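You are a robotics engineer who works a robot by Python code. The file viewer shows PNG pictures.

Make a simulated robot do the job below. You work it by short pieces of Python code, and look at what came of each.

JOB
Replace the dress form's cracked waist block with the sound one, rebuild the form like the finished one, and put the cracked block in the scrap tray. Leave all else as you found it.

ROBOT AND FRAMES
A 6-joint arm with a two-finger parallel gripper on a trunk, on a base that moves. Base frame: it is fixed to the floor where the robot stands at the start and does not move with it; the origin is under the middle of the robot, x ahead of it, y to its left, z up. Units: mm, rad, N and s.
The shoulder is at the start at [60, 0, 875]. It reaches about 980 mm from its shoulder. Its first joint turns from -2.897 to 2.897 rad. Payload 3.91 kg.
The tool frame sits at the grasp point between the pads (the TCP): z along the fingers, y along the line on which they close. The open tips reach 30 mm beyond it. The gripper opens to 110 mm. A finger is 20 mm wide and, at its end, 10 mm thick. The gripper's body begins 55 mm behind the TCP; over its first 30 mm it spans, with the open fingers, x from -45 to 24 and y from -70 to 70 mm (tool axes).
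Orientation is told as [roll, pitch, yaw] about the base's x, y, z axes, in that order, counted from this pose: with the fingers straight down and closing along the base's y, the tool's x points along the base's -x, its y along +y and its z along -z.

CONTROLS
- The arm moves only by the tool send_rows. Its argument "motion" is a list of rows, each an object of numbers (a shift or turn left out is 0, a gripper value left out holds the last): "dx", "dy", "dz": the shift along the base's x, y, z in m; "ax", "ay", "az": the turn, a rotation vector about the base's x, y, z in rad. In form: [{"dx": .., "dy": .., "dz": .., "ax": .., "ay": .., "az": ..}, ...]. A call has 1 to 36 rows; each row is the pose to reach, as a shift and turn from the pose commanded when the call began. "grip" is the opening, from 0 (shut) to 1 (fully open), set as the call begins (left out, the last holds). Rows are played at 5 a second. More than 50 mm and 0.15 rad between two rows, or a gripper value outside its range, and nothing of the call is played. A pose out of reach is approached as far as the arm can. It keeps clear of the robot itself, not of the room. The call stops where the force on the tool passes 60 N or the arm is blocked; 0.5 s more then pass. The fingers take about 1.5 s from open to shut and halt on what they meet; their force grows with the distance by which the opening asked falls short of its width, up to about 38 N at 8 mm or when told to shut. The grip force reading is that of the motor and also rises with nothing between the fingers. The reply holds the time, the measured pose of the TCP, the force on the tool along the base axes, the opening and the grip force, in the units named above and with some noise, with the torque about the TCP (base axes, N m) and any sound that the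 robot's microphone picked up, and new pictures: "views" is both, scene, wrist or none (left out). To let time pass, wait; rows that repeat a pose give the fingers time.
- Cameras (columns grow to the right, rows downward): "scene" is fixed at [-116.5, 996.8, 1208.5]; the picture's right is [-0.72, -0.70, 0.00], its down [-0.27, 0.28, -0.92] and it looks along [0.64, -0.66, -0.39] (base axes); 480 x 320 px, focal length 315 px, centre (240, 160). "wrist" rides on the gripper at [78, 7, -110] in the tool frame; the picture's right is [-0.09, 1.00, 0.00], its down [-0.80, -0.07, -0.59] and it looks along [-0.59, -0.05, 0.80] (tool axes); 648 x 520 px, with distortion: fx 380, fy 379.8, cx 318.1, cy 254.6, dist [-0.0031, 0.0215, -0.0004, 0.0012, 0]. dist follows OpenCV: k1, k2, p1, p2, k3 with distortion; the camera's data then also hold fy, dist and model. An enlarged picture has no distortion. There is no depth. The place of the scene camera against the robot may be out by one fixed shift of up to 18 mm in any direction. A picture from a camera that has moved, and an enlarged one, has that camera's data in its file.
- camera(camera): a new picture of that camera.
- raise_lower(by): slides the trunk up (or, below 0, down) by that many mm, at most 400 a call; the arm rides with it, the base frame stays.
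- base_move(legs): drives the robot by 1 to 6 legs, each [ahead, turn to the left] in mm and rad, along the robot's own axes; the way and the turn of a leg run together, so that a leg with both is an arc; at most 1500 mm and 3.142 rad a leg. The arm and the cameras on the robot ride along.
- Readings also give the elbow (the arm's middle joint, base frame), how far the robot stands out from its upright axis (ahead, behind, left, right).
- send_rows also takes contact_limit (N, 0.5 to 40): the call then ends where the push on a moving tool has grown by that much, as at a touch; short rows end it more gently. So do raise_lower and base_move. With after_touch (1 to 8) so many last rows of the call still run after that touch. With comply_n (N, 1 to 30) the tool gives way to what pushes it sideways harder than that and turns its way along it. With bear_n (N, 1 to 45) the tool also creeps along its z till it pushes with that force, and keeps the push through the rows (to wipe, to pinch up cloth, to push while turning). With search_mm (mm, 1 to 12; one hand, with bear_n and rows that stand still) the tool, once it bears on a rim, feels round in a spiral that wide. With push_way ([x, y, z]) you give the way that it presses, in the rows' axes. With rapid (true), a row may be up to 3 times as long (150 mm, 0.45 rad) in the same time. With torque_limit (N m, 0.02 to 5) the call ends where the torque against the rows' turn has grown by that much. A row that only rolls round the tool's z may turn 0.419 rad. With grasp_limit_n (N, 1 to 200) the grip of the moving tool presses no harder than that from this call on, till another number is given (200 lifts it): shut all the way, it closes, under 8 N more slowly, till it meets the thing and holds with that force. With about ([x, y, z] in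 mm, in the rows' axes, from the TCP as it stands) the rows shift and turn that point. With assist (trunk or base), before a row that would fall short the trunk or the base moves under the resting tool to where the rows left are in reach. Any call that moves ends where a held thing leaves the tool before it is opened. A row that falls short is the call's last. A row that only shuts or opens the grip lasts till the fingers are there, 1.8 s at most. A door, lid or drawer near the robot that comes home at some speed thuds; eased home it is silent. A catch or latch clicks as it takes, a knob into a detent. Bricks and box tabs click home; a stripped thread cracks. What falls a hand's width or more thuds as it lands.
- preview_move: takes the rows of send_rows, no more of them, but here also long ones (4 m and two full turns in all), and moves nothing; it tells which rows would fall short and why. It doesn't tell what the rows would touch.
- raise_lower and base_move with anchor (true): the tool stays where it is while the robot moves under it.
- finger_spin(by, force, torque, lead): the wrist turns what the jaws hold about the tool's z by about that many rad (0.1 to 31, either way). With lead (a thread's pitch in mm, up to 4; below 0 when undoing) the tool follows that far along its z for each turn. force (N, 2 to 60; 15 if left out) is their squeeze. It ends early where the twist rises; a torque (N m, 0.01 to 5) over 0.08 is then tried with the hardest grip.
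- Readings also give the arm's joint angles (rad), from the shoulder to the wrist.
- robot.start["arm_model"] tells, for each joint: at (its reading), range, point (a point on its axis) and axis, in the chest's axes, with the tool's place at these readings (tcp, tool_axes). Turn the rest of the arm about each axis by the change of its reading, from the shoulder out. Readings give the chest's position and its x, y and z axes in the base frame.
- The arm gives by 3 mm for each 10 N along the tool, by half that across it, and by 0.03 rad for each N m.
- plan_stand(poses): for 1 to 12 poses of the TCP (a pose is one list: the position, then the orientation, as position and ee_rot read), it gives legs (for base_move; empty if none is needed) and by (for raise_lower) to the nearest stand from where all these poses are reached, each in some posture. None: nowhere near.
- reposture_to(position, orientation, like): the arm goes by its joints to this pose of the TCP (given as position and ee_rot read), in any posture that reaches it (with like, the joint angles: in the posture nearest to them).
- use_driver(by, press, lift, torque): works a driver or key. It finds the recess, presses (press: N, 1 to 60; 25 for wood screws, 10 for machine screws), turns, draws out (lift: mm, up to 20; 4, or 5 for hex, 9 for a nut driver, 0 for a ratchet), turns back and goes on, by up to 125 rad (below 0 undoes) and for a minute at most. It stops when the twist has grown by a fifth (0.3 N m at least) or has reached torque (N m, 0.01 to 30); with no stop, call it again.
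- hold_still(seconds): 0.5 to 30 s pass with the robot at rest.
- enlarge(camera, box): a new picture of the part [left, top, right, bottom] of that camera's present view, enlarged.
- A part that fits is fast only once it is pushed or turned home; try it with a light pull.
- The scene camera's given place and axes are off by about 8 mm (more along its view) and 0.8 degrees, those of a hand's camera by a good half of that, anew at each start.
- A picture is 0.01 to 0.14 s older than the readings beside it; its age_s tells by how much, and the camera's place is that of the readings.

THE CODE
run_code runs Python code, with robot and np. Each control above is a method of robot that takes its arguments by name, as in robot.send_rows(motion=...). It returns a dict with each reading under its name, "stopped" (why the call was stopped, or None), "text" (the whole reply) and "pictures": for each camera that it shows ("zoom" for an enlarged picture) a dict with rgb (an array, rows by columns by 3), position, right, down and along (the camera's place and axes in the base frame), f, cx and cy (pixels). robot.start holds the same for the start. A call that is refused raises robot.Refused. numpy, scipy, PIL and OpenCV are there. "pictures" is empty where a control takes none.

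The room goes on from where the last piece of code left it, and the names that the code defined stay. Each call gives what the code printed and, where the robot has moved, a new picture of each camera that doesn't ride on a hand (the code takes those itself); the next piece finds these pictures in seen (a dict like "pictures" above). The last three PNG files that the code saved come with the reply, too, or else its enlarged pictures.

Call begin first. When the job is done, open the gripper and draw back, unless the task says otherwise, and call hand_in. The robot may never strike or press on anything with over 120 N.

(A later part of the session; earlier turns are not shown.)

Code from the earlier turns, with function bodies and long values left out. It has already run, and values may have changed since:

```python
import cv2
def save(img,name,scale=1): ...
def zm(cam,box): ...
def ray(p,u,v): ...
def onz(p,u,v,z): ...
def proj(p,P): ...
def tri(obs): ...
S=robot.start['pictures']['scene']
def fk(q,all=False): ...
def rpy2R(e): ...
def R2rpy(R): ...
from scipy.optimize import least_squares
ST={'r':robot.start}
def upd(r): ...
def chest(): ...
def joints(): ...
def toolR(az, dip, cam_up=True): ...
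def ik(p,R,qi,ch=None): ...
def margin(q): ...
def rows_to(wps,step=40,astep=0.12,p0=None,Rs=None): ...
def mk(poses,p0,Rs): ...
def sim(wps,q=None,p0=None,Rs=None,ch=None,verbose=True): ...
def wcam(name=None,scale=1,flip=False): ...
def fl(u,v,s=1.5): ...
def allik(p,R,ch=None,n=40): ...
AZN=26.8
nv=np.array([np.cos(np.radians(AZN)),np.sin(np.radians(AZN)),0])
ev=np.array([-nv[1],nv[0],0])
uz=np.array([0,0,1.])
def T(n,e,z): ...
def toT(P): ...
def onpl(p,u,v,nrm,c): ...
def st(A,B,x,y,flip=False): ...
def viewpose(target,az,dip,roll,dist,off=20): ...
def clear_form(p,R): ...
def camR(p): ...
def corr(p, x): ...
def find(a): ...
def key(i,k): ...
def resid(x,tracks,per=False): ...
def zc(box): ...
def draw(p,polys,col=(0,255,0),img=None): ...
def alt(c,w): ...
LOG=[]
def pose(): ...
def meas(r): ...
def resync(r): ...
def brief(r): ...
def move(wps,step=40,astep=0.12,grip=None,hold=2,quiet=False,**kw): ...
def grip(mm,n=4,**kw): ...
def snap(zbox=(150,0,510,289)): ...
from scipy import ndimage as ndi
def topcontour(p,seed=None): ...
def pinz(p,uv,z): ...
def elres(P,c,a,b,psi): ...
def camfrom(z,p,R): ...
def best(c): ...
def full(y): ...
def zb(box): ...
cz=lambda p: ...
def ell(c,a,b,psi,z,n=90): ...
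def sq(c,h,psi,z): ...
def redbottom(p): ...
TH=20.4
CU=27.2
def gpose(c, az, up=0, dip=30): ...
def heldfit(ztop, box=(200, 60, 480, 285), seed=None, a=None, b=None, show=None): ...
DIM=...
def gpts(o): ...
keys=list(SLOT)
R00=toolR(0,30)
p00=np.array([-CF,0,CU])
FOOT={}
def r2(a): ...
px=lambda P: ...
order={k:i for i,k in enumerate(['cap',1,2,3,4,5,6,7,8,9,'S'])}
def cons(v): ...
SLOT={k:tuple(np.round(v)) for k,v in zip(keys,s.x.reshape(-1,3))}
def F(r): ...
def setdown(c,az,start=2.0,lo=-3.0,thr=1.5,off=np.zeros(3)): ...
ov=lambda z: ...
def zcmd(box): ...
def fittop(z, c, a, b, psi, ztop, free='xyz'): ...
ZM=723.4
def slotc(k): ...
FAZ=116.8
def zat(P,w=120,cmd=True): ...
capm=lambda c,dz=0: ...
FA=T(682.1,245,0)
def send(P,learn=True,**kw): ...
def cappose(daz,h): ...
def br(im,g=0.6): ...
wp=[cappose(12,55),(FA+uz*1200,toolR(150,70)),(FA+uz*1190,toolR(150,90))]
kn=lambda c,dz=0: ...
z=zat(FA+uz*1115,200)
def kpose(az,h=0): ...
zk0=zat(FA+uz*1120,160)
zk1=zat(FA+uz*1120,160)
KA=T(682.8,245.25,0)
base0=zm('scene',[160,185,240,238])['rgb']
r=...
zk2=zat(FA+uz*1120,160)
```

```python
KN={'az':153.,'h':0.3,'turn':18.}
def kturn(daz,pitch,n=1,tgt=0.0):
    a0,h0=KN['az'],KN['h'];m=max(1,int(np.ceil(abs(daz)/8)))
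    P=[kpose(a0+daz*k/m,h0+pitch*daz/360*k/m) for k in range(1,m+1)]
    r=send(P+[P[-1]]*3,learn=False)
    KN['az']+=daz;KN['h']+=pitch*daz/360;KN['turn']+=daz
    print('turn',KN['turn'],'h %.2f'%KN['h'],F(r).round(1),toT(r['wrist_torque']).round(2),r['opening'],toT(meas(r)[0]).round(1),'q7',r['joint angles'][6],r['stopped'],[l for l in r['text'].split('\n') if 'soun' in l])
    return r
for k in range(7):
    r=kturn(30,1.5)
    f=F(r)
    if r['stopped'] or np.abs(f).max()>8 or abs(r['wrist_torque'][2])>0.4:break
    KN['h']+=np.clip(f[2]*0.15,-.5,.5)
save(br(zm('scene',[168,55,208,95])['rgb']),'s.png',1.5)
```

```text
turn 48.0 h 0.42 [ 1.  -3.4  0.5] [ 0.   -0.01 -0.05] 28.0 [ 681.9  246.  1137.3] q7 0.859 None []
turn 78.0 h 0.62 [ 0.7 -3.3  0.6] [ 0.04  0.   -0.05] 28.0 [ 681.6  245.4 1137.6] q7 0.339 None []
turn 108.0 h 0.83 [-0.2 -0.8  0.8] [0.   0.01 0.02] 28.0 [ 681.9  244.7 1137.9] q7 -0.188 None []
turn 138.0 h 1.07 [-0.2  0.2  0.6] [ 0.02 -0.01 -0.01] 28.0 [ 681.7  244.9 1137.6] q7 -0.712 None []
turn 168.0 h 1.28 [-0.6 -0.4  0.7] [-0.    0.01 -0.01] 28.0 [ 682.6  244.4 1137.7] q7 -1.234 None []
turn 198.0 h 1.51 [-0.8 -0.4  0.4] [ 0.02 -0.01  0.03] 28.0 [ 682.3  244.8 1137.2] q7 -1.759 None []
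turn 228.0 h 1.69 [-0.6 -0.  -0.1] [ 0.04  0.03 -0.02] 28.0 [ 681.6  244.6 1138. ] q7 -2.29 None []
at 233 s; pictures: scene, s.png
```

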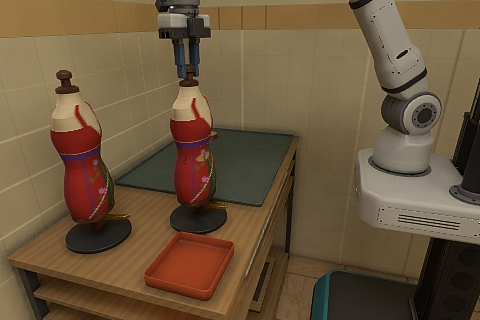

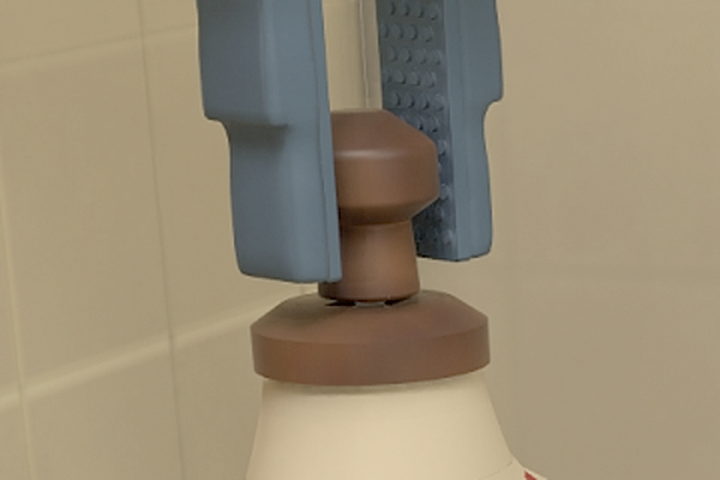

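```python
def kregrip(daz):
    grip(42,4)
    a0=KN['az'];m=int(np.ceil(abs(daz)/15))
    P=[kpose(a0+daz*k/m,KN['h']) for k in range(1,m+1)]
    r=send(P+[P[-1]]*3,learn=False);KN['az']+=daz
    r=grip(0,6);print('regrip',F(r).round(1),r['opening'],r['gf'] if 'gf' in r else r['grip_force'],'q7',r['joint angles'][6]);return r
def kpull(dh=1.0):
    r=send([kpose(KN['az'],KN['h']+dh)]*5,learn=False,views='none');f=F(r)[2]
    if f>-1.2:
        r=send([kpose(KN['az'],KN['h']+dh+1)]*5,learn=False,views='none');f=F(r)[2]
    if f>-1.2: print('free?',f);KN['h']+=dh+1;return True
    send([kpose(KN['az'],KN['h'])]*3,learn=False,views='none');print('  held',round(f,1));return False
free=False
for s_ in range(2):
    kregrip(-270)
    for k in range(3):
        r=kturn(90,2.0);f=F(r)
        if r['stopped'] or np.abs(f).max()>8 or abs(r['wrist_torque'][2])>0.4:raise SystemExit
        KN['h']+=np.clip(f[2]*0.15,-.5,.5)
        free=kpull()
        if free:break
    if free:break
save(br(zm('scene',[168,55,208,95])['rgb']),'s.png',1.5)
```

```text
regrip [-0.2  0.   0.3] 27.6 38.2 q7 2.428
turn 318.0 h 2.18 [-3.6 -1.5  0.2] [ 0.03 -0.04  0.  ] 27.6 [ 680.8  246.8 1138.2] q7 0.855 None []
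  held -2.5
turn 408.0 h 2.71 [-1.  -2.8 -0. ] [-0.03  0.04 -0.04] 27.6 [ 682.   243.8 1137.6] q7 -0.71 None []
  held -1.6
turn 498.0 h 3.20 [ 1.9 -2.1  0. ] [-0.05 -0.06  0.01] 27.6 [ 683.   243.8 1138.1] q7 -2.283 None []
  held -1.9
regrip [ 0.1 -0.1  0.6] 27.9 37.6 q7 2.428
turn 588.0 h 3.70 [-1.6 -1.3 -0.1] [0.01 0.03 0.02] 28.1 [ 681.2  245.9 1138.9] q7 0.862 None []
  held -2.2
turn 678.0 h 4.18 [-1.3 -2.6 -0.2] [-0.04 -0.   -0.03] 27.5 [ 681.2  244.1 1138.8] q7 -0.712 None []
  held -2.3
turn 768.0 h 4.65 [ 1.6 -1.8  0. ] [-0.02 -0.01 -0.03] 27.5 [ 682.9  244.  1139.5] q7 -2.286 None []
  held -1.9
at 277 s; pictures: scene, s.png
```

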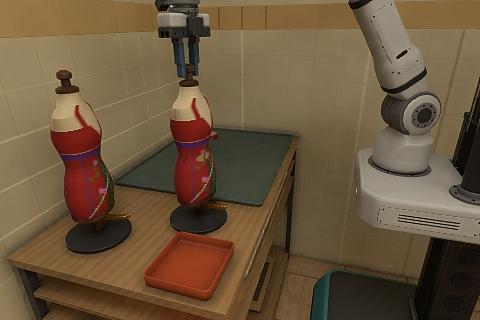

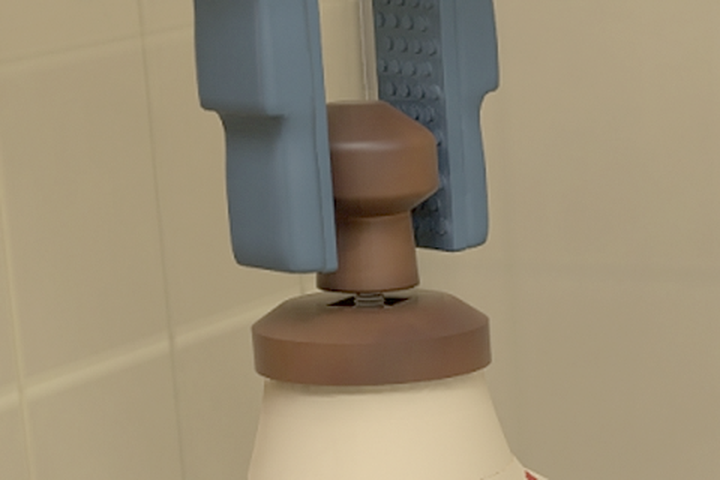

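```python
free=False
for s_ in range(3):
    kregrip(-270)
    for k in range(3):
        r=kturn(90,1.25);f=F(r)
        if r['stopped'] or np.abs(f).max()>8 or abs(r['wrist_torque'][2])>0.4:raise SystemExit
        KN['h']+=np.clip(f[2]*0.15,-.5,.5)
        free=kpull()
        if free:break
    if free:break
save(br(zm('scene',[168,55,208,95])['rgb']),'s.png',1.5)
```

```text
regrip [-0.2 -0.  -0.1] 27.9 37.8 q7 2.429
turn 858.0 h 4.97 [ 0.2 -2.9  0.8] [ 0.01 -0.06 -0.02] 27.9 [ 681.7  245.4 1140.3] q7 0.857 None []
  held -1.5
turn 948.0 h 5.40 [ 0.2 -2.8  0.7] [ 0.   -0.01 -0.03] 27.9 [ 681.4  245.2 1141.6] q7 -0.712 None []
  held -1.5
turn 1038.0 h 5.82 [-0.6 -0.7  0.2] [ 0.04  0.02 -0.04] 27.9 [ 682.6  244.4 1141.6] q7 -2.286 None []
  held -2.5
regrip [-0.9  0.  -0. ] 28.0 38.4 q7 2.426
turn 1128.0 h 6.15 [ 0.1 -2.8  0.4] [-0.01 -0.02 -0.02] 28.0 [ 682.1  245.5 1140.7] q7 0.859 None []
  held -1.5
turn 1218.0 h 6.52 [-1.6 -0.4 -0.1] [ 0.02  0.01 -0.03] 28.0 [ 681.5  244.2 1141.8] q7 -0.712 None []
  held -2.4
turn 1308.0 h 6.82 [-1.  -2.7 -0.5] [ 0.06 -0.01 -0.04] 28.0 [ 682.6  244.5 1143.1] q7 -2.283 None []
  held -2.8
regrip [1.4 0.3 0.9] 27.6 37.8 q7 2.428
turn 1398.0 h 7.06 [-0.5 -0.4  0.6] [ 0.03 -0.   -0.02] 27.6 [ 681.9  246.7 1143.5] q7 0.86 None []
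  held -2.1
turn 1488.0 h 7.47 [-0.   0.1  2.7] [0.02 0.01 0.01] 27.6 [ 681.2  245.3 1144.6] q7 -0.712 None []
free? -0.29
at 342 s; pictures: scene, s.png
```

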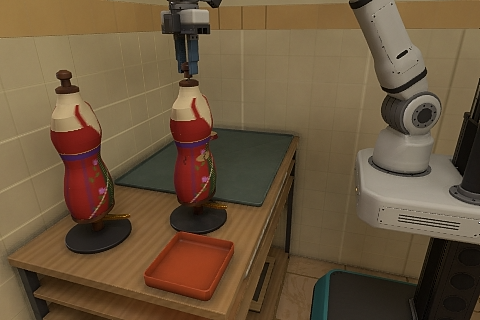

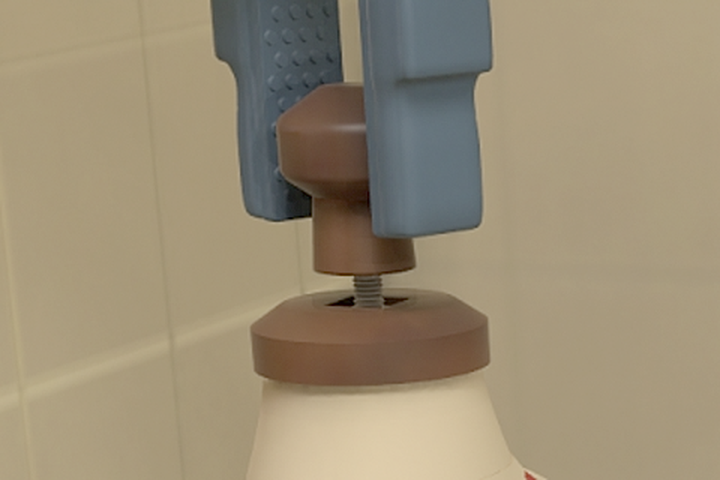

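```python
print(KN)
KN0=dict(KN)
ims=[]
for h in (12,16,22,32):
    r=send([kpose(KN['az'],h)]*4,learn=False,contact_limit=5);print(h,F(r).round(1),r['opening'])
    if r['stopped']:break
    if h!=22: ims.append(br(zm('scene',[168,45,208,90])['rgb']))
if ims: save(np.hstack(ims),'s.png',1.2)
```

```text
{'az': 273.0, 'h': np.float64(9.8765), 'turn': 1488.0}
12 [ 0.2  0.1 -0. ] 27.6
16 [ 0.6  0.  -0. ] 27.6
22 [-0.1 -0.2  0.1] 27.6
32 [-0.1  0.2 -0.1] 27.6
at 346 s; pictures: scene, s.png
```

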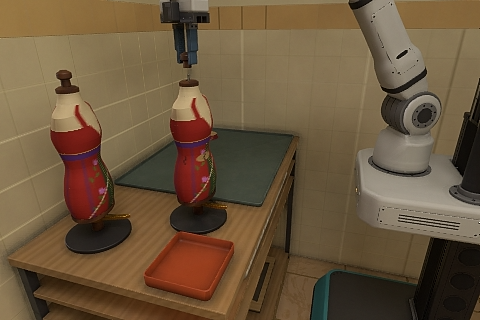

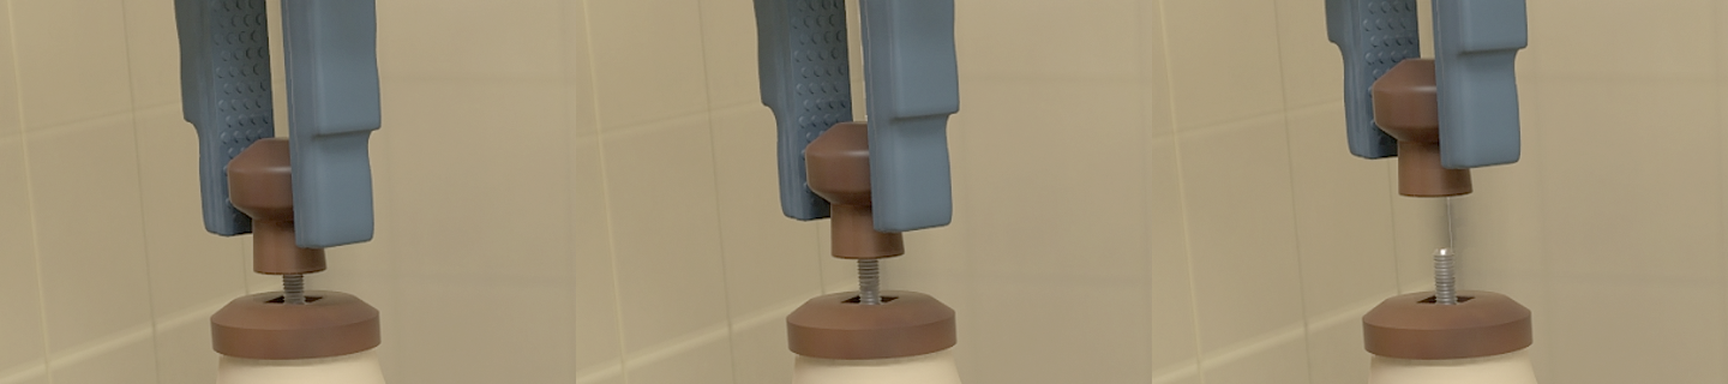

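```python
r=move([kpose(KN['az'],60)],step=15,hold=3)
SFIX=SLOT['S']
keys2=['cap',1,2,3,4,5,6,7,8,9]
FOOTH={}
for k in keys:
    G=p00+gpts(2*DIM[k][1]+12)@R00.T
    low=G[G[:,2]<45][:,:2];own=ell((0,0),*DIM[k],0,0,24)[:,:2]
    hull=cv2.convexHull(np.vstack([low,own]).astype(np.float32))[:,0]
    FOOTH[k]=hull
def hulld(h,pt): return -cv2.pointPolygonTest(h.astype(np.float32).reshape(-1,1,2),(float(pt[0]),float(pt[1])),True)
def report(SL,kn_):
    for k,s_ in SL.items():
        Rz=r2(np.radians(s_[2]-AZN));h,own,G=[f@Rz.T+s_[:2] for f in FOOT[k]]
        d=[(round(float(elres(h,np.array(s2[:2]),*DIM[k2],np.radians(s2[2]-AZN)).min())),k2) for k2,s2 in SL.items() if k2!=k and (order[k2]<order[k] or k2 in(9,'S'))]
        p,R=gpose(T(s_[0],s_[1],ZM),s_[2]);q,e_=ik(p,R,[0.4,1.1,0,1.4,1.2,1.1,0.6])
        print(k,np.array(s_),'near',sorted(d,key=lambda a:a[0])[:2],'knob',round(hulld(FOOTH[k]@Rz.T+s_[:2],kn_)-15),'wall',round(G[:,1].min()+536),'rim',round(own[:,0].min()-538),round(128-own[:,1].max()),'m',round(margin(q),2),round(e_,3))
SL=dict(SLOT);SL[1]=(585,5,120);SL[2]=(715,45,100);SL[3]=(848,25,88);SL[5]=(665,-135,95);SL[6]=(815,-140,82);SL[9]=(602,-360,45);SL[8]=(805,-292,50)
report(SL,(585,100))
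```

```text
t 346.8 cmd [ 682.8  245.2 1195.6] meas [ 682.3  245.8 1195. ] F [ 0.  -0.1  0.1] T [ 0.01  0.05 -0.01] open 27.6 gf 37.9 stop None
cap [977.  72.  65.] near [(301, 'S'), (389, 9)] knob 233 wall 426 rim 415 32 m 0.82 0.0
1 [585   5 120] near [(219, 9), (322, 'cap')] knob 49 wall 296 rim 21 92 m 0.64 0.0
2 [715  45 100] near [(17, 1), (189, 'cap')] knob 67 wall 334 rim 139 15 m 0.78 0.0
3 [848  25  88] near [(19, 2), (56, 'cap')] knob 181 wall 327 rim 259 38 m 0.93 0.0
4 [949. -72.  68.] near [(15, 3), (62, 'cap')] knob 285 wall 273 rim 350 142 m 0.81 0.0
5 [ 665 -135   95] near [(49, 2), (73, 1)] knob 174 wall 158 rim 75 199 m 0.83 0.0
6 [ 815 -140   82] near [(3, 5), (23, 4)] knob 244 wall 172 rim 223 209 m 0.91 0.0
7 [ 932. -232.   56.] near [(13, 6), (21, 'S')] knob 374 wall 151 rim 339 312 m 0.78 0.0
8 [ 805 -292   50] near [(29, 7), (37, 6)] knob 363 wall 113 rim 215 378 m 0.96 0.0
9 [ 602 -360   45] near [(103, 8), (115, 5)] knob 383 wall 64 rim 8 445 m 0.69 0.0
S [ 925. -390.   37.] near [(7, 8), (46, 7)] knob 470 wall 59 rim 330 476 m 0.7 0.0
at 347 s; pictures: scene
```

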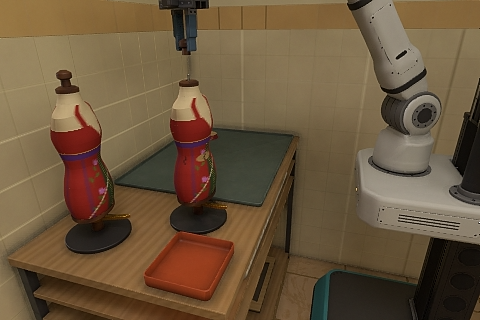

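```python
SL[5]=(638,-138,95);SL[8]=(783,-280,50);SL[9]=(612,-368,45);SL[7]=(940,-236,55);SL[6]=(808,-132,82);SL[4]=(955,-75,68)
report(SL,(580,85));SLOT=SL
KS=T(580,85,ZM)
wp=[(T(600,70,1196),toolR(273,90)),(KS+uz*150,toolR(273,90)),(KS+uz*50,toolR(273,90))]
sim(wp)
r=move(wp,step=25,hold=4)
f0=F(r);out=[]
for h in np.arange(43,32,-0.5):
    r=send([(KS+uz*h,toolR(273,90))]*4,learn=False,views='none');d=F(r)-f0;out.append((float(h),float(d[2].round(1))))
    if d[2]>1.3:break
print(out);KSH=h
zks=zat(KS+uz*20,160)
save(br(zks['rgb']),'z.png')
```

```text
cap [977.  72.  65.] near [(301, 'S'), (387, 9)] knob 235 wall 426 rim 415 32 m 0.82 0.0
1 [585   5 120] near [(228, 9), (322, 'cap')] knob 34 wall 296 rim 21 92 m 0.64 0.0
2 [715  45 100] near [(17, 1), (189, 'cap')] knob 64 wall 334 rim 139 15 m 0.78 0.0
3 [848  25  88] near [(19, 2), (56, 'cap')] knob 178 wall 327 rim 259 38 m 0.93 0.0
4 [955 -75  68] near [(21, 3), (65, 'cap')] knob 285 wall 270 rim 356 145 m 0.79 0.0
5 [ 638 -138   95] near [(59, 2), (64, 1)] knob 155 wall 155 rim 48 202 m 0.77 0.0
6 [ 808 -132   82] near [(15, 5), (32, 3)] knob 225 wall 180 rim 216 201 m 0.93 0.0
7 [ 940 -236   55] near [(16, 'S'), (30, 6)] knob 369 wall 150 rim 347 316 m 0.76 0.0
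8 [ 783 -280   50] near [(33, 9), (36, 6)] knob 331 wall 125 rim 193 366 m 0.96 0.0
9 [ 612 -368   45] near [(82, 8), (109, 5)] knob 375 wall 56 rim 18 453 m 0.73 0.0
S [ 925. -390.   37.] near [(26, 8), (44, 7)] knob 459 wall 59 rim 330 476 m 0.7 0.0
q [-0.2   0.62  0.    2.15 -0.    0.37 -0.95] margin 0.41 jump 0.14 sing 0.37 err 0.000
t 352.7 cmd [580.   85.  773.3] meas [577.3  84.5 773.5] F [ 0.  -0.3 -0.7] T [ 0.   -0.01  0.  ] open 27.6 gf 37.8 stop None
[(43.0, 0.7), (42.5, 0.7), (42.0, -0.1), (41.5, 0.7), (41.0, 0.5), (40.5, 0.5), (40.0, 0.6), (39.5, 0.6), (39.0, 0.5), (38.5, 1.2), (38.0, 0.8), (37.5, 0.3), (37.0, 3.5)]
at 364 s; pictures: scene, z.png
```

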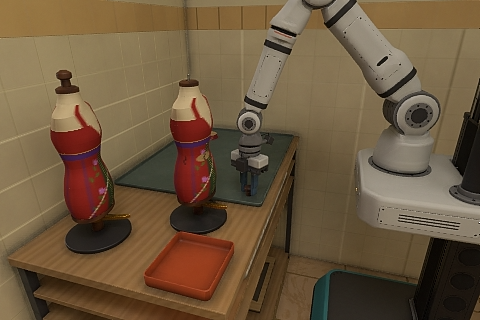

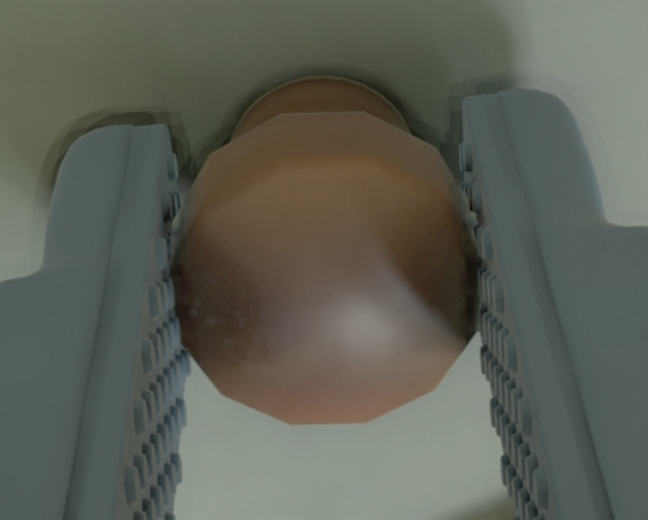

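```python
grip(0,4,grasp_limit_n=8);r=grip(45,5);brief(r)
zks2=zat(KS+uz*20,160)
r=move([(KS+uz*100,toolR(273,90))],step=10,hold=3)
z=zat(KS+uz*20,160)
save(np.hstack([br(zks2['rgb']),br(z['rgb'])]),'z.png')
u,v=proj(S,KS+uz*15);save(br(zm('scene',[int(u-25),int(v-20),int(u+25),int(v+20)])['rgb']),'s.png')
```

```text
t 366.7 cmd [580.   85.  760.4] meas [579.4  86.4 760.6] F [-0.   0.   0.4] T [0.04 0.01 0.  ] open 44.8 gf 0.1 stop None
t 368.8 cmd [580.   85.  823.4] meas [577.8  86.3 824.1] F [-0.1 -0.   0.1] T [ 0.   -0.04 -0.02] open 44.8 gf 0.1 stop None
at 369 s; pictures: scene, z.png, s.png
```

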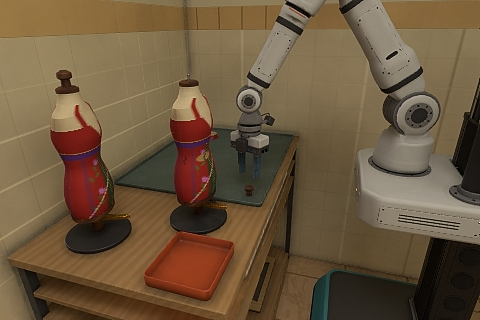

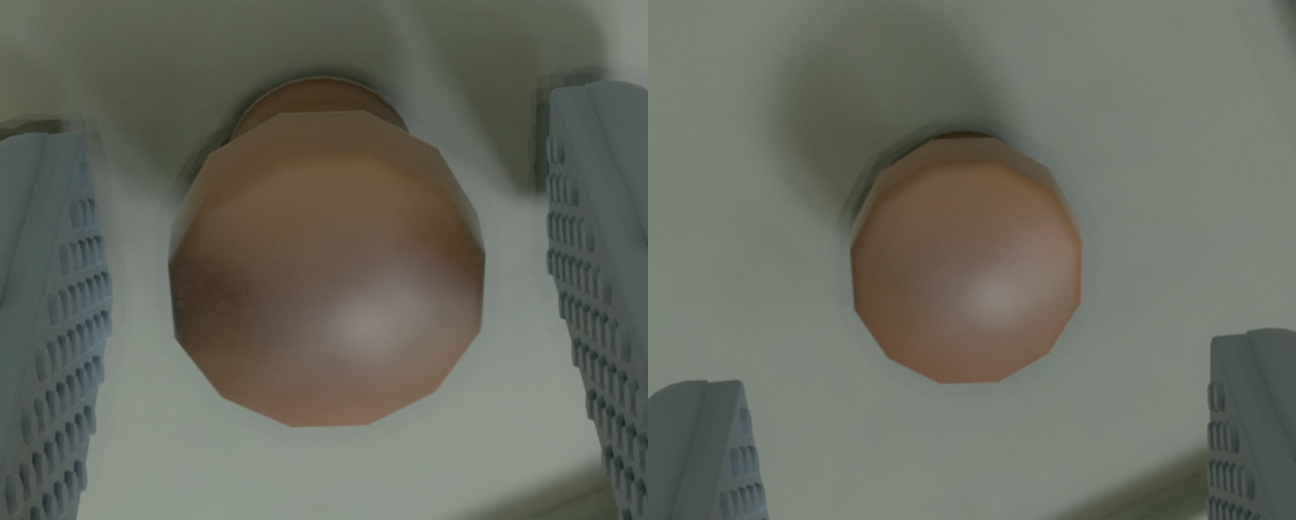

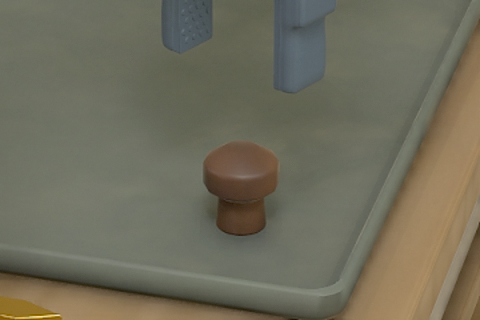

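```python
FA=T(682.7,245.2,0)
wp=[(T(600,20,1000),toolR(230,90)),(T(640,20,1150),toolR(150,80)),gpose(T(683,100,1130),FAZ,0)]
sim(wp);r=move(wp,step=35,astep=0.11,hold=3,grip=1.0)
CV=[]
for v in [(FA+uz*1095,FAZ,-5,0,210),(FA+uz*1095,87,30,0,200),(FA+uz*1095,140,35,0,200),(FA+uz*1095,FAZ,60,0,200)]:
    pp,RR=viewpose(*v)
    tips=[pp+RR@np.array([x,y_,30]) for x in(-10,10) for y_ in(-55,55)]
    q,mm,jump,sing,err=sim([(pp,RR)],verbose=False);print(toT(pp).round(),round(mm,2),[toT(t).round() for t in tips[:2]])
```

```text
q [0.18 0.37 0.   1.59 1.02 1.52 1.15] margin 0.43 jump 0.11 sing 0.55 err 0.000
t 375.5 cmd [ 683.    81.  1157.3] meas [ 683.6   82.8 1158.3] F [-0.1  0.1  0.2] T [ 0.03 -0.    0.01] open 110.0 gf 0.1 stop None
[ 676.  159. 1081.] 0.32 [array([ 621.,  189., 1074.]), array([ 731.,  189., 1074.])]
[ 641.  186. 1126.] 0.49 [array([ 603.,  231., 1102.]), array([ 699.,  177., 1102.])]
[ 704.  179. 1132.] 0.32 [array([ 646.,  174., 1106.]), array([ 747.,  218., 1106.])]
[ 676.  198. 1158.] 0.55 [array([ 621.,  204., 1127.]), array([ 731.,  204., 1127.])]
at 376 s; pictures: scene
```

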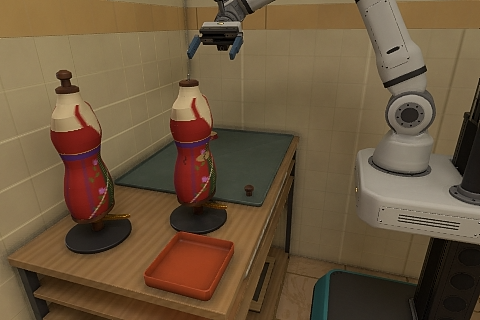

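```python
for v in [(FA+uz*1095,FAZ,-5,0,210),(FA+uz*1095,87,30,0,200),(FA+uz*1095,140,35,0,200),(FA+uz*1095,FAZ,60,0,200)]:
    r=move([viewpose(*v)],step=15,astep=0.08,hold=4)
    CV.append(zat(FA+uz*1092,150))
PSI=np.radians(FAZ)
mod=[ell(FA,23.2,23.2,0,1087.3),ell(FA,23.2,23.2,0,1094.3),sq(FA,6.27,PSI,1099),ell(FA,2,2,0,1113)]
save(br(np.vstack([np.hstack([draw(z,mod) for z in CV[:2]]),np.hstack([draw(z,mod) for z in CV[2:]])]),0.75),'z.png')
```

```text
t 378.0 cmd [ 675.7  158.7 1081.2] meas [ 676.4  158.5 1081.4] F [-0.1  0.3  0.1] T [0.02 0.01 0.02] open 110.0 gf 0.0 stop None
t 380.9 cmd [ 640.7  185.9 1125.7] meas [ 641.   186.1 1126.7] F [-0.1 -0.2  0. ] T [0.   0.01 0.04] open 110.0 gf 0.1 stop None
t 384.2 cmd [ 703.6  178.7 1131.8] meas [ 702.4  179.5 1131.9] F [-0.1 -0.4  0.1] T [ 0.03  0.02 -0.02] open 110.0 gf 0.0 stop None
t 386.7 cmd [ 675.7  197.9 1157.7] meas [ 676.4  199.4 1157.7] F [-0.1 -0.2  0.2] T [-0.02  0.01  0.01] open 110.0 gf 0.0 stop None
at 387 s; pictures: scene, z.png
```

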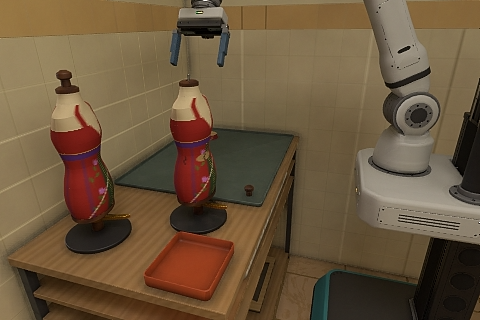

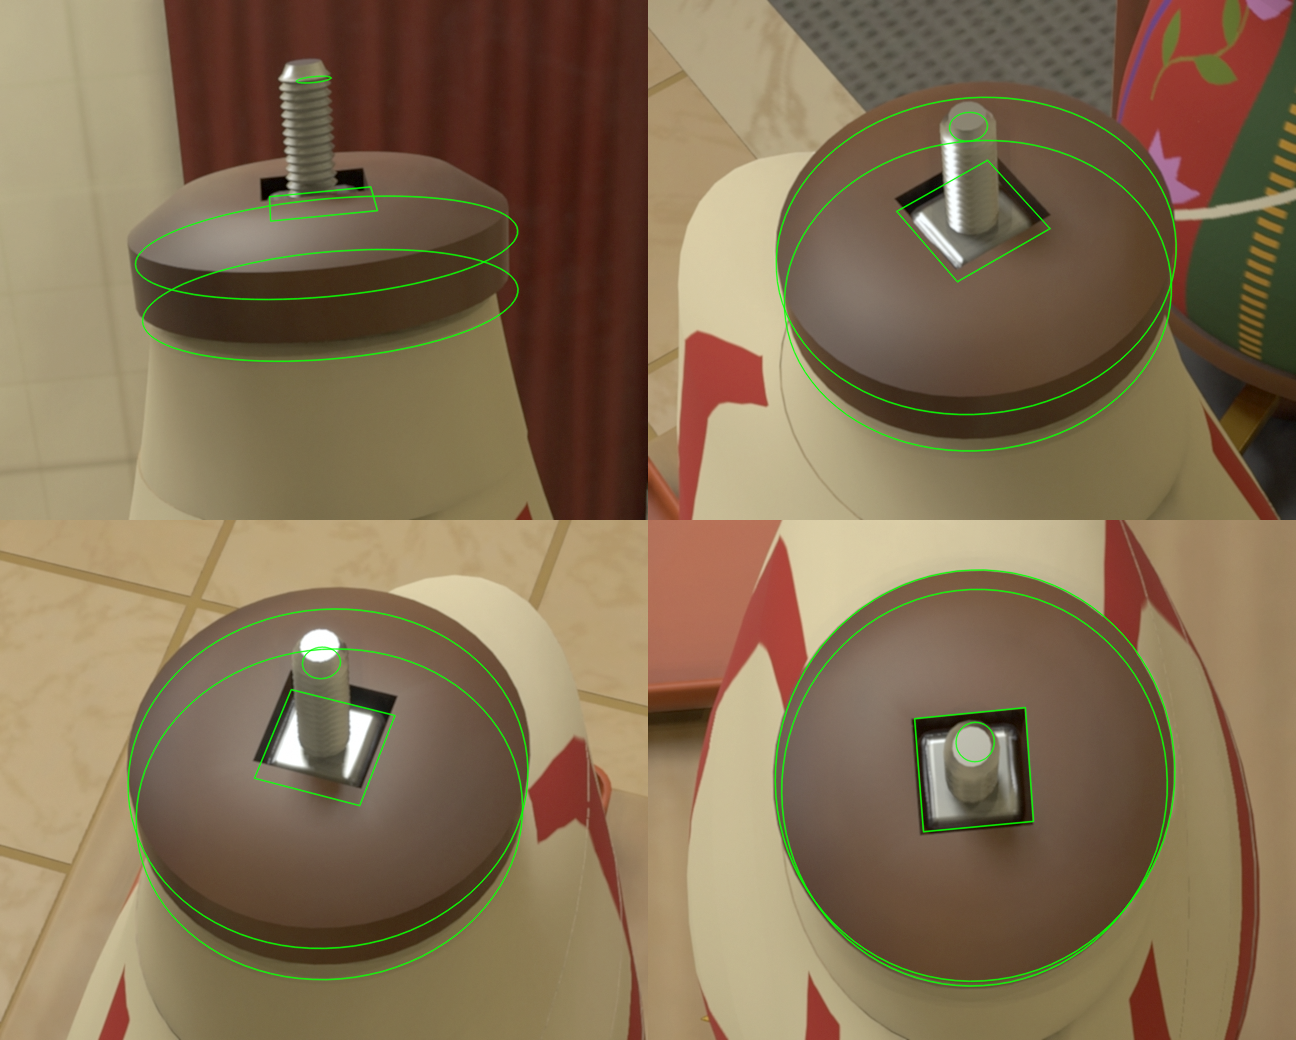

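```python
def q4(x,y): return (CV[int(x>=648)+2*int(y>=520)],x%648,y%520)
obs={'far-left':[(261,179),(984,147),(292,671),(912,717)],'far-right':[(364,169),(1050,214),(397,696),(1026,707)],'near-left':[(895,199),(254,760),(920,834)],'near-right':[(1033,824),(961,268)],'tip':[(303,62),(967,112),(320,645),(973,744)]}
obs={'far-left':[(261,179),(895,199),(292,671),(912,717)],'far-right':[(364,169),(397,696),(1026,707)],'near-left':[(961,268),(254,760),(920,834)],'near-right':[(1033,824),(1050,214)],'tip':[(303,62),(967,112),(320,645),(973,744)]}
for k,o in obs.items():
    P,e=tri([q4(*a) for a in o]);print(k,toT(P).round(2),np.round(e,2))
# rims on the near side
for nm,x,y,rad in [('collar bottom',320,340,23.1),('collar cyl top',320,270,23.1),('collar bottom',970,438,23.1),('collar cyl top',970,396,23.1),('collar bottom',322,964,23.1),('collar cyl top',322,928,23.1)]:
    o,d=ray(*q4(x,y));oo=(o-FA)[:2];A=d[:2]@d[:2];B=2*oo@d[:2];C=oo@oo-rad**2;t=(-B-np.sqrt(B*B-4*A*C))/2/A;print(nm,toT(o+t*d).round(1))
print(np.array(LOG)[-4:].round(1))
```

```text
far-left [ 676.17  251.41 1101.29] [0.56 0.24 0.71 0.33]
far-right [ 688.78  251.44 1101.37] [0.52 0.68 0.55]
near-left [ 676.44  238.29 1102.28] [0.39 0.63 0.38]
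near-right [ 688.65  238.16 1102.14] [0.16 0.16]
tip [ 682.3   244.9  1115.24] [0.7  0.2  0.58 0.43]
collar bottom [ 681.   222.2 1089.5]
collar cyl top [ 681.6  222.1 1097.2]
collar bottom [ 669.4  226.3 1089.6]
collar cyl top [ 669.6  226.2 1097.5]
collar bottom [ 689.8  223.2 1090.6]
collar cyl top [ 690.   223.3 1098.4]
[[ 675.7  158.7 1081.2    0.7   -0.3    0.1    1.3   -2.3    2.1]
 [ 640.7  185.9 1125.7    0.3    0.2    1.     0.8    1.3    6.8]
 [ 703.6  178.7 1131.8   -1.2    0.8    0.     1.4    0.     4.3]
 [ 675.7  197.9 1157.7    0.7    1.5    0.     4.4    3.2   -0.6]]
at 387 s; pictures: none, as the robot has not moved
```

```python
FA=T(682.6,245.0,0)
COL=FA+uz*1087.9
def sz(P,w=40,h=None):
    u,v=proj(S,P)+SOFF;h=h or w*2/3
    return zm('scene',[int(u-w/2),int(v-h/2),int(u-w/2)+int(w),int(v-h/2)+int(h)])
SOFF=np.array([168+368/18,55+303/18])-proj(S,FA+uz*1101.7);print(SOFF)
r=move([gpose(COL,FAZ,40)],step=15,astep=0.08,hold=3,grip=62/110)
r=move([gpose(COL,FAZ,0)],step=5,hold=4,contact_limit=3)
za=zat(FA+uz*1100,220);sa=sz(FA+uz*1100)
r=grip(0,8,grasp_limit_n=18);brief(r)
zb_=zat(FA+uz*1100,220);sb=sz(FA+uz*1100)
mod=[ell(FA,23.2,23.2,0,1097.7),sq(FA,6.27,PSI,1101.7),ell(FA,2,2,0,1115.2)]
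save(np.hstack([br(draw(za,mod),.8),br(zb_['rgb'],.8)]),'z.png')
save(br(np.hstack([sa['rgb'],sb['rgb']]),.8),'s.png',1.35)
```

```text
[-3.34262291 -4.48139406]
t 389.2 cmd [ 682.6  226.  1155.1] meas [ 682.8  226.3 1155.8] F [-0.2  0.3  0.2] T [-0.    0.01 -0.02] open 81.8 gf 0.1 stop None
t 392.4 cmd [ 682.6  226.  1115.1] meas [ 682.8  226.8 1115.6] F [-0.1 -0.1 -0.2] T [0.   0.03 0.  ] open 63.9 gf 0.1 stop None
t 395.2 cmd [ 682.6  226.  1115.1] meas [ 682.1  227.6 1116.2] F [1.5 0.2 0.5] T [ 0.03 -0.06 -0.08] open 44.5 gf 18.4 stop None
at 395 s; pictures: scene, z.png, s.png
```

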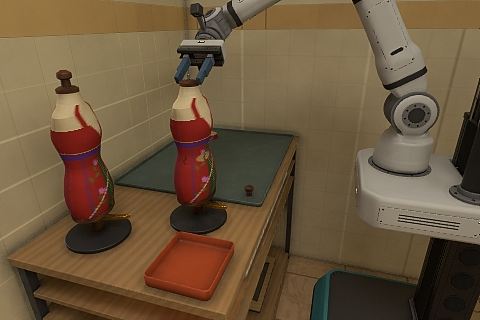

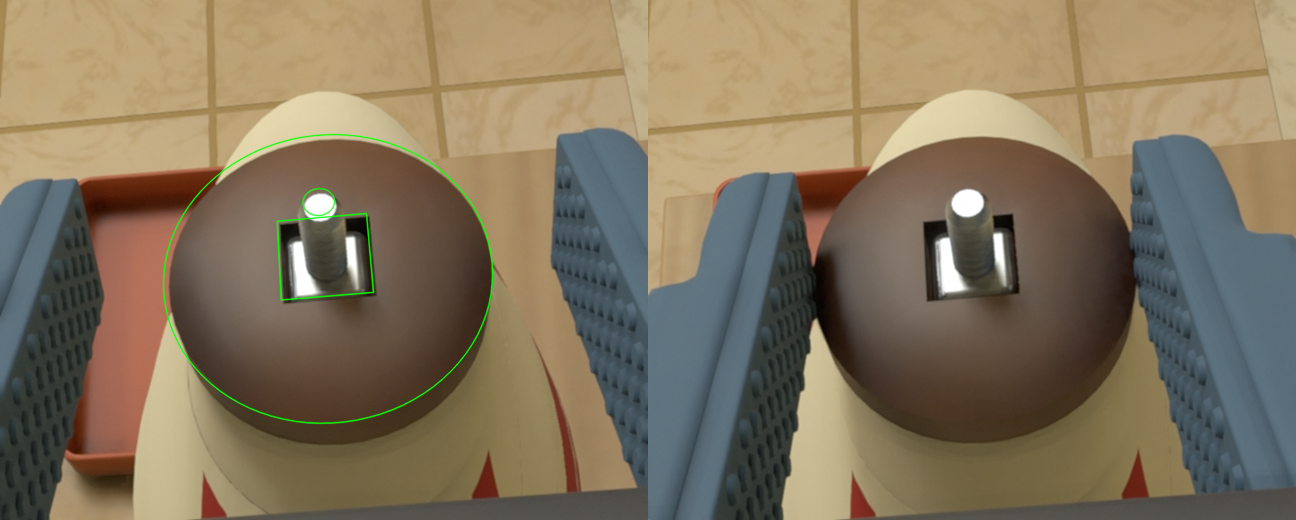

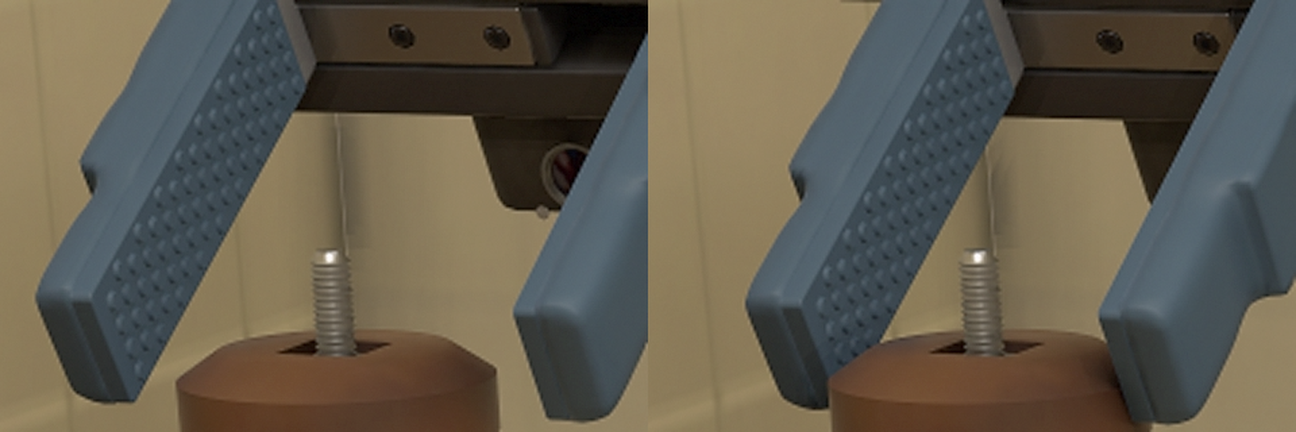

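```python
SOFF=np.array([188.67,80.25])-proj(S,FA+uz*1101.7)
OFFN=0.5
def lift(c,hs,lim=6):
    out=[]
    for h in hs:
        r=move([gpose(c,FAZ,h)],step=5,hold=3,quiet=True,contact_limit=lim);out.append((h,F(r).round(1).tolist()))
        if r['stopped'] or np.abs(F(r)).max()>lim:print('HALT',out);return False
    print(out);return True
REC={}
c=COL+OFFN*nv
ok=lift(c,[0,1.5,4,8])
zs=[zat(FA+uz*1108,220)]
if ok: ok=lift(c,[12]);zs.append(zat(FA+uz*1112,220))
if ok: ok=lift(c,[35]);zs.append(zat(FA+uz*1135,220))
save(br(np.hstack([z['rgb'] for z in zs]),.8),'z.png')
save(br(sz(FA+uz*1110,50)['rgb'],.8),'s.png',1.5)
REC['cap']=dict(c=c,zs=zs)
```

```text
[(0, [0.0, -0.2, 0.7]), (1.5, [0.3, -0.1, -0.1]), (4, [-0.2, -0.3, -0.1]), (8, [0.1, -0.3, -0.2])]
[(12, [0.1, -0.3, -0.2])]
[(35, [0.0, -0.2, -0.1])]
at 402 s; pictures: scene, z.png, s.png
```

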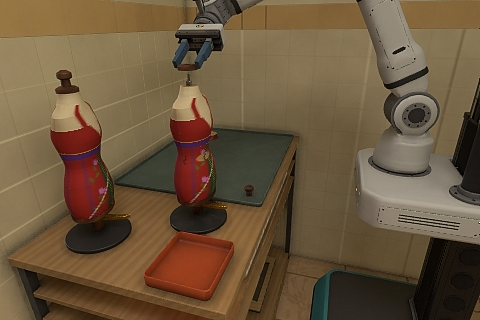

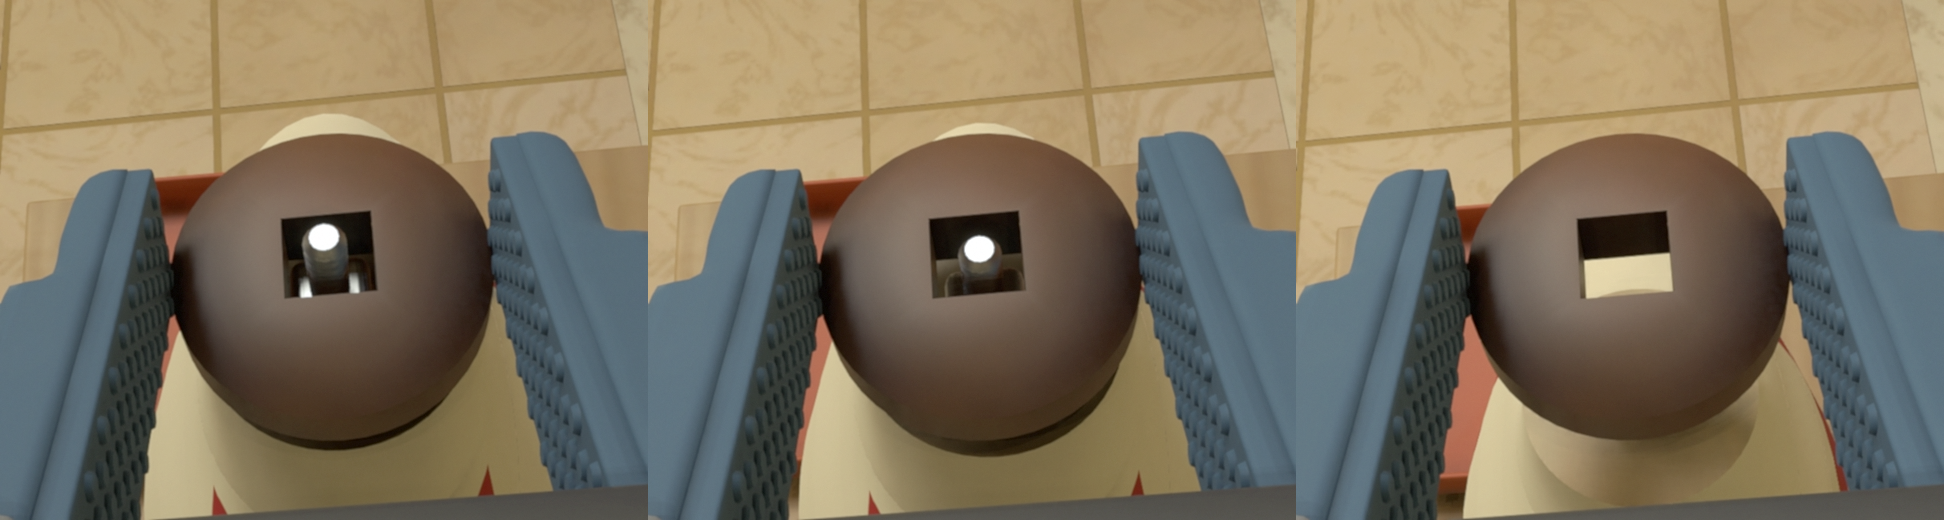

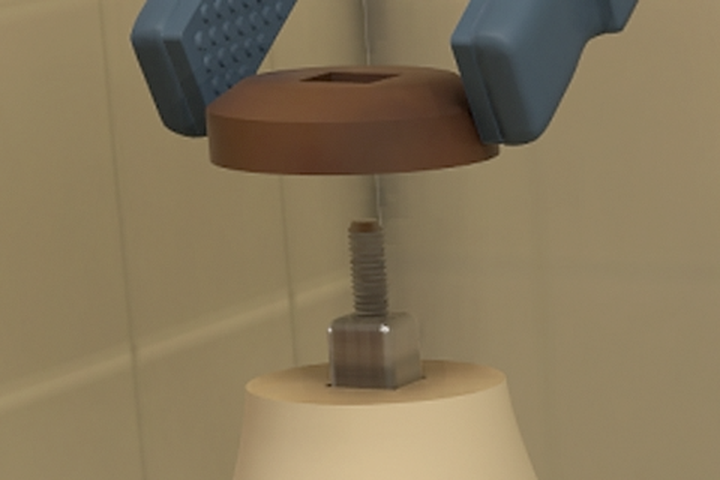

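```python
HBOX=[200,90,470,307]
def carry_to_slot(k,dz=0.,opening=None):
    c,az=slotc(k);c=c+dz*uz
    zc_=toT(pose()[0])[2]-CU
    wp=[gpose(T(690,70,zc_),FAZ),gpose(c,az,90),gpose(c,az,10)]
    if toT(c)[0]<640: wp.insert(1,gpose(T(640,20,950),az))
    q,mm,jump,sing,err=sim(wp)
    assert mm>0.1 and sing>0.3 and err<1e-3
    REC[k]['held0']=zcmd(HBOX)
    r=move(wp[:-1],step=22,astep=0.06,hold=2,quiet=True)
    assert not r['stopped']
    r=move(wp[-1:],step=15,hold=3)
    assert not r['stopped']
    REC[k]['held1']=zcmd(HBOX)
    h=setdown(c,az);assert h is not None
    REC[k].update(sc=c,saz=az,sh=h,open=opening or min(110,r['opening']+14))
    r=grip(REC[k]['open'],6);brief(r)
    REC[k]['rel']=zcmd(HBOX)
    r=move([gpose(c,az,25),gpose(c,az,90)],step=15,hold=2,quiet=True)
    z=zat(c+uz*15,300)
    save(br(np.vstack([np.hstack([REC[k]['held0']['rgb'],REC[k]['held1']['rgb']]),np.hstack([REC[k]['rel']['rgb'],z['rgb']])]),.8),'z.png',0.8)
carry_to_slot('cap',-1.8)
```

```text
q [0.07 1.22 0.   1.17 1.79 0.64 0.88] margin 0.44 jump 0.10 sing 0.63 err 0.000
t 409.9 cmd [962.1  60.3 758.8] meas [962.4  61.3 759.8] F [ 0.4 -0.2  0. ] T [-0.01  0.02  0.02] open 44.5 gf 18.1 stop None
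f0 [-0.5  0.1  0. ] [(1.5, -0.1), (1.0, 0.1), (0.5, -0.1), (0.0, 0.4), (-0.5, 1.3), (-1.0, 2.8)]
t 418.5 cmd [962.1  60.3 747.8] meas [962.2  60.5 748.7] F [-0.3 -0.1  0.4] T [ 0.   -0.01 -0.01] open 58.6 gf 0.0 stop None
at 420 s; pictures: scene, z.png
```

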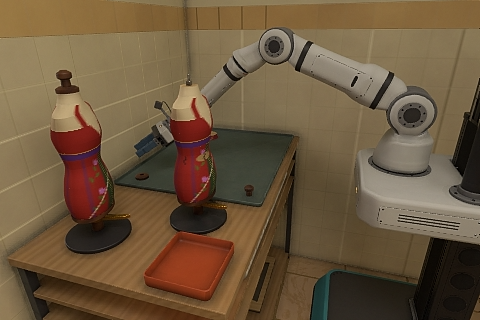

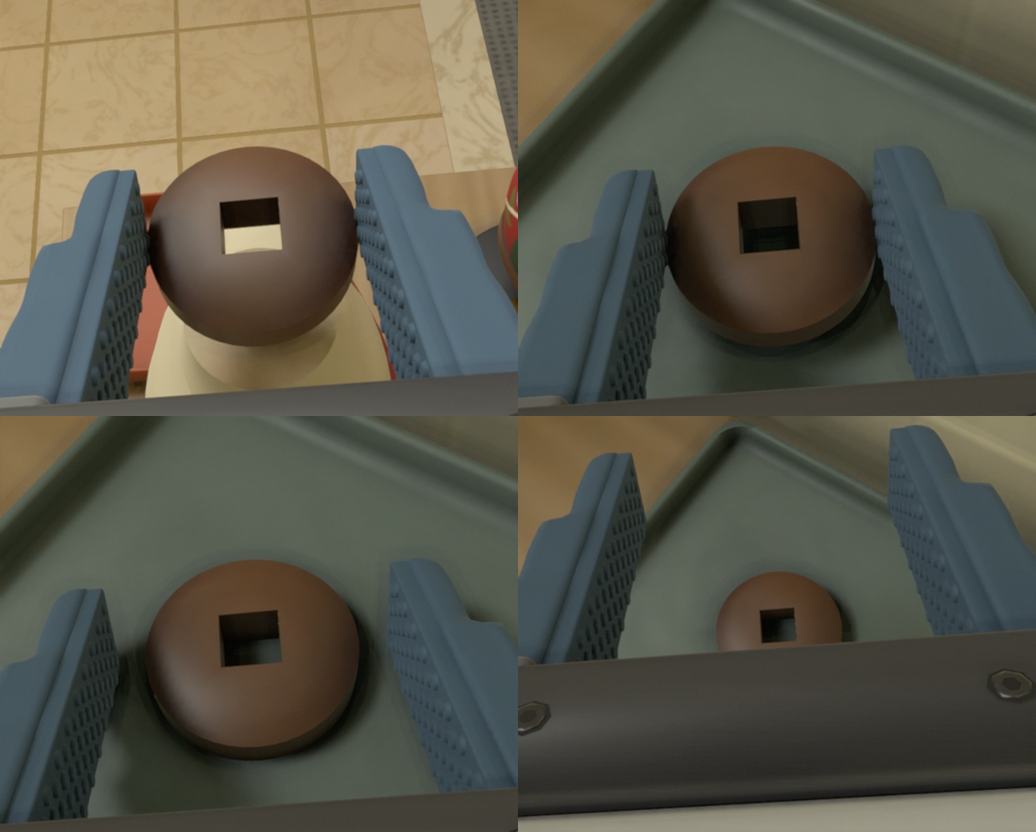

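```python
def edgepts(z,P,rng=8):
    f=cv2.GaussianBlur(z['rgb'].astype(np.float32),(0,0),0.8);f=np.log(f+12)
    uv=proj(z,P);t=np.roll(uv,-1,0)-np.roll(uv,1,0);nr=np.stack([t[:,1],-t[:,0]],1);nr/=np.linalg.norm(nr,axis=1)[:,None]+1e-9
    ss=np.arange(-rng,rng+.01,0.25);pts=uv[:,None]+nr[:,None]*ss[None,:,None]
    ok=(pts[...,0].min(1)>1)&(pts[...,0].max(1)<f.shape[1]-2)&(pts[...,1].min(1)>1)&(pts[...,1].max(1)<f.shape[0]-2)
    g=sum(np.gradient(ndi.map_coordinates(f[...,c],[pts[...,1],pts[...,0]],order=1,mode='nearest'),axis=1)**2 for c in range(3))**.5*4
    k=g.argmax(1);w=np.exp(-((np.arange(len(ss))[None]-k[:,None])/4.)**2)*g**2
    s0=(w*ss).sum(1)/(w.sum(1)+1e-12);ok&=(g.max(1)>0.02)&(k>1)&(k<len(ss)-2)
    return (uv+nr*s0[:,None])[ok]
def fitell(zs,v,idx,rngs=(14,7,3)):
    # v: x,y,z,a,b,psi
    v=np.array(v,float)
    for rg in rngs:
        E=[edgepts(z,ell(v[:2],*v[3:],v[2],241)[:-1],rg) for z in zs]
        def f(w):
            u=v.copy();u[idx]=w;return np.concatenate([elres(pinz(z,e,u[2]),u[:2],*u[3:]) for z,e in zip(zs,E)])
        s=least_squares(f,v[idx],loss='cauchy',f_scale=0.03*rg+0.03,x_scale=np.array([1,1,1,1,1,.02])[idx]);v[idx]=s.x
    return v,float(np.median(np.abs(s.fun))),len(s.fun)
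def pe(v): return 'n %.2f e %.2f z %.2f a %.2f b %.2f yaw %.2f'%(*toT(v[:3]),v[3],v[4],np.degrees(v[5]))
def to_form(zb,opening):
    p=toT(pose()[0]);wp=[]
    if p[0]<640: wp.append(gpose(T(640,20,950),FAZ))
    wp.append(gpose(T(683,90,max(zb+40,900)),FAZ))
    q,mm,jump,sing,err=sim(wp,verbose=False);assert mm>0.1 and sing>0.3 and err<1e-3,(mm,sing,err)
    r=move(wp,step=30,astep=0.08,hold=2,grip=opening/110,quiet=True);assert not r['stopped']
def survey(ztop,a,b,w=300):
    zs=[]
    for de,up in ((-75,25),(-15,35)):
        r=move([gpose(FA+de*ev+uz*(ztop-TH),FAZ,up)],step=15,hold=4,quiet=True);assert not r['stopped']
        zs.append(zat(FA+uz*ztop,w))
    v,md,n_=fitell(zs,[FA[0],FA[1],ztop,a,b,PSI],[0,1,2,3,4,5]);print(pe(v),md,n_)
    return zs,v
to_form(1075,70)
zs,v=survey(1089.7,21.5,21,200)
vb,md,n_=fitell(zs+CV[1:],[FA[0],FA[1],1069.3,30,25,PSI],[2,3,4]);print(pe(vb),md,n_)
save(br(np.hstack([draw(z,[ell(v[:2],*v[3:],v[2]),ell(vb[:2],*vb[3:],vb[2])]) for z in zs]),.9),'z.png')
```

```text
n 682.37 e 243.08 z 1091.49 a 20.78 b 20.76 yaw 186.39 0.03134332087815271 465
n 682.60 e 245.00 z 1070.60 a 30.97 b 25.30 yaw 116.80 0.14981201597887378 430
at 428 s; pictures: scene, z.png
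```

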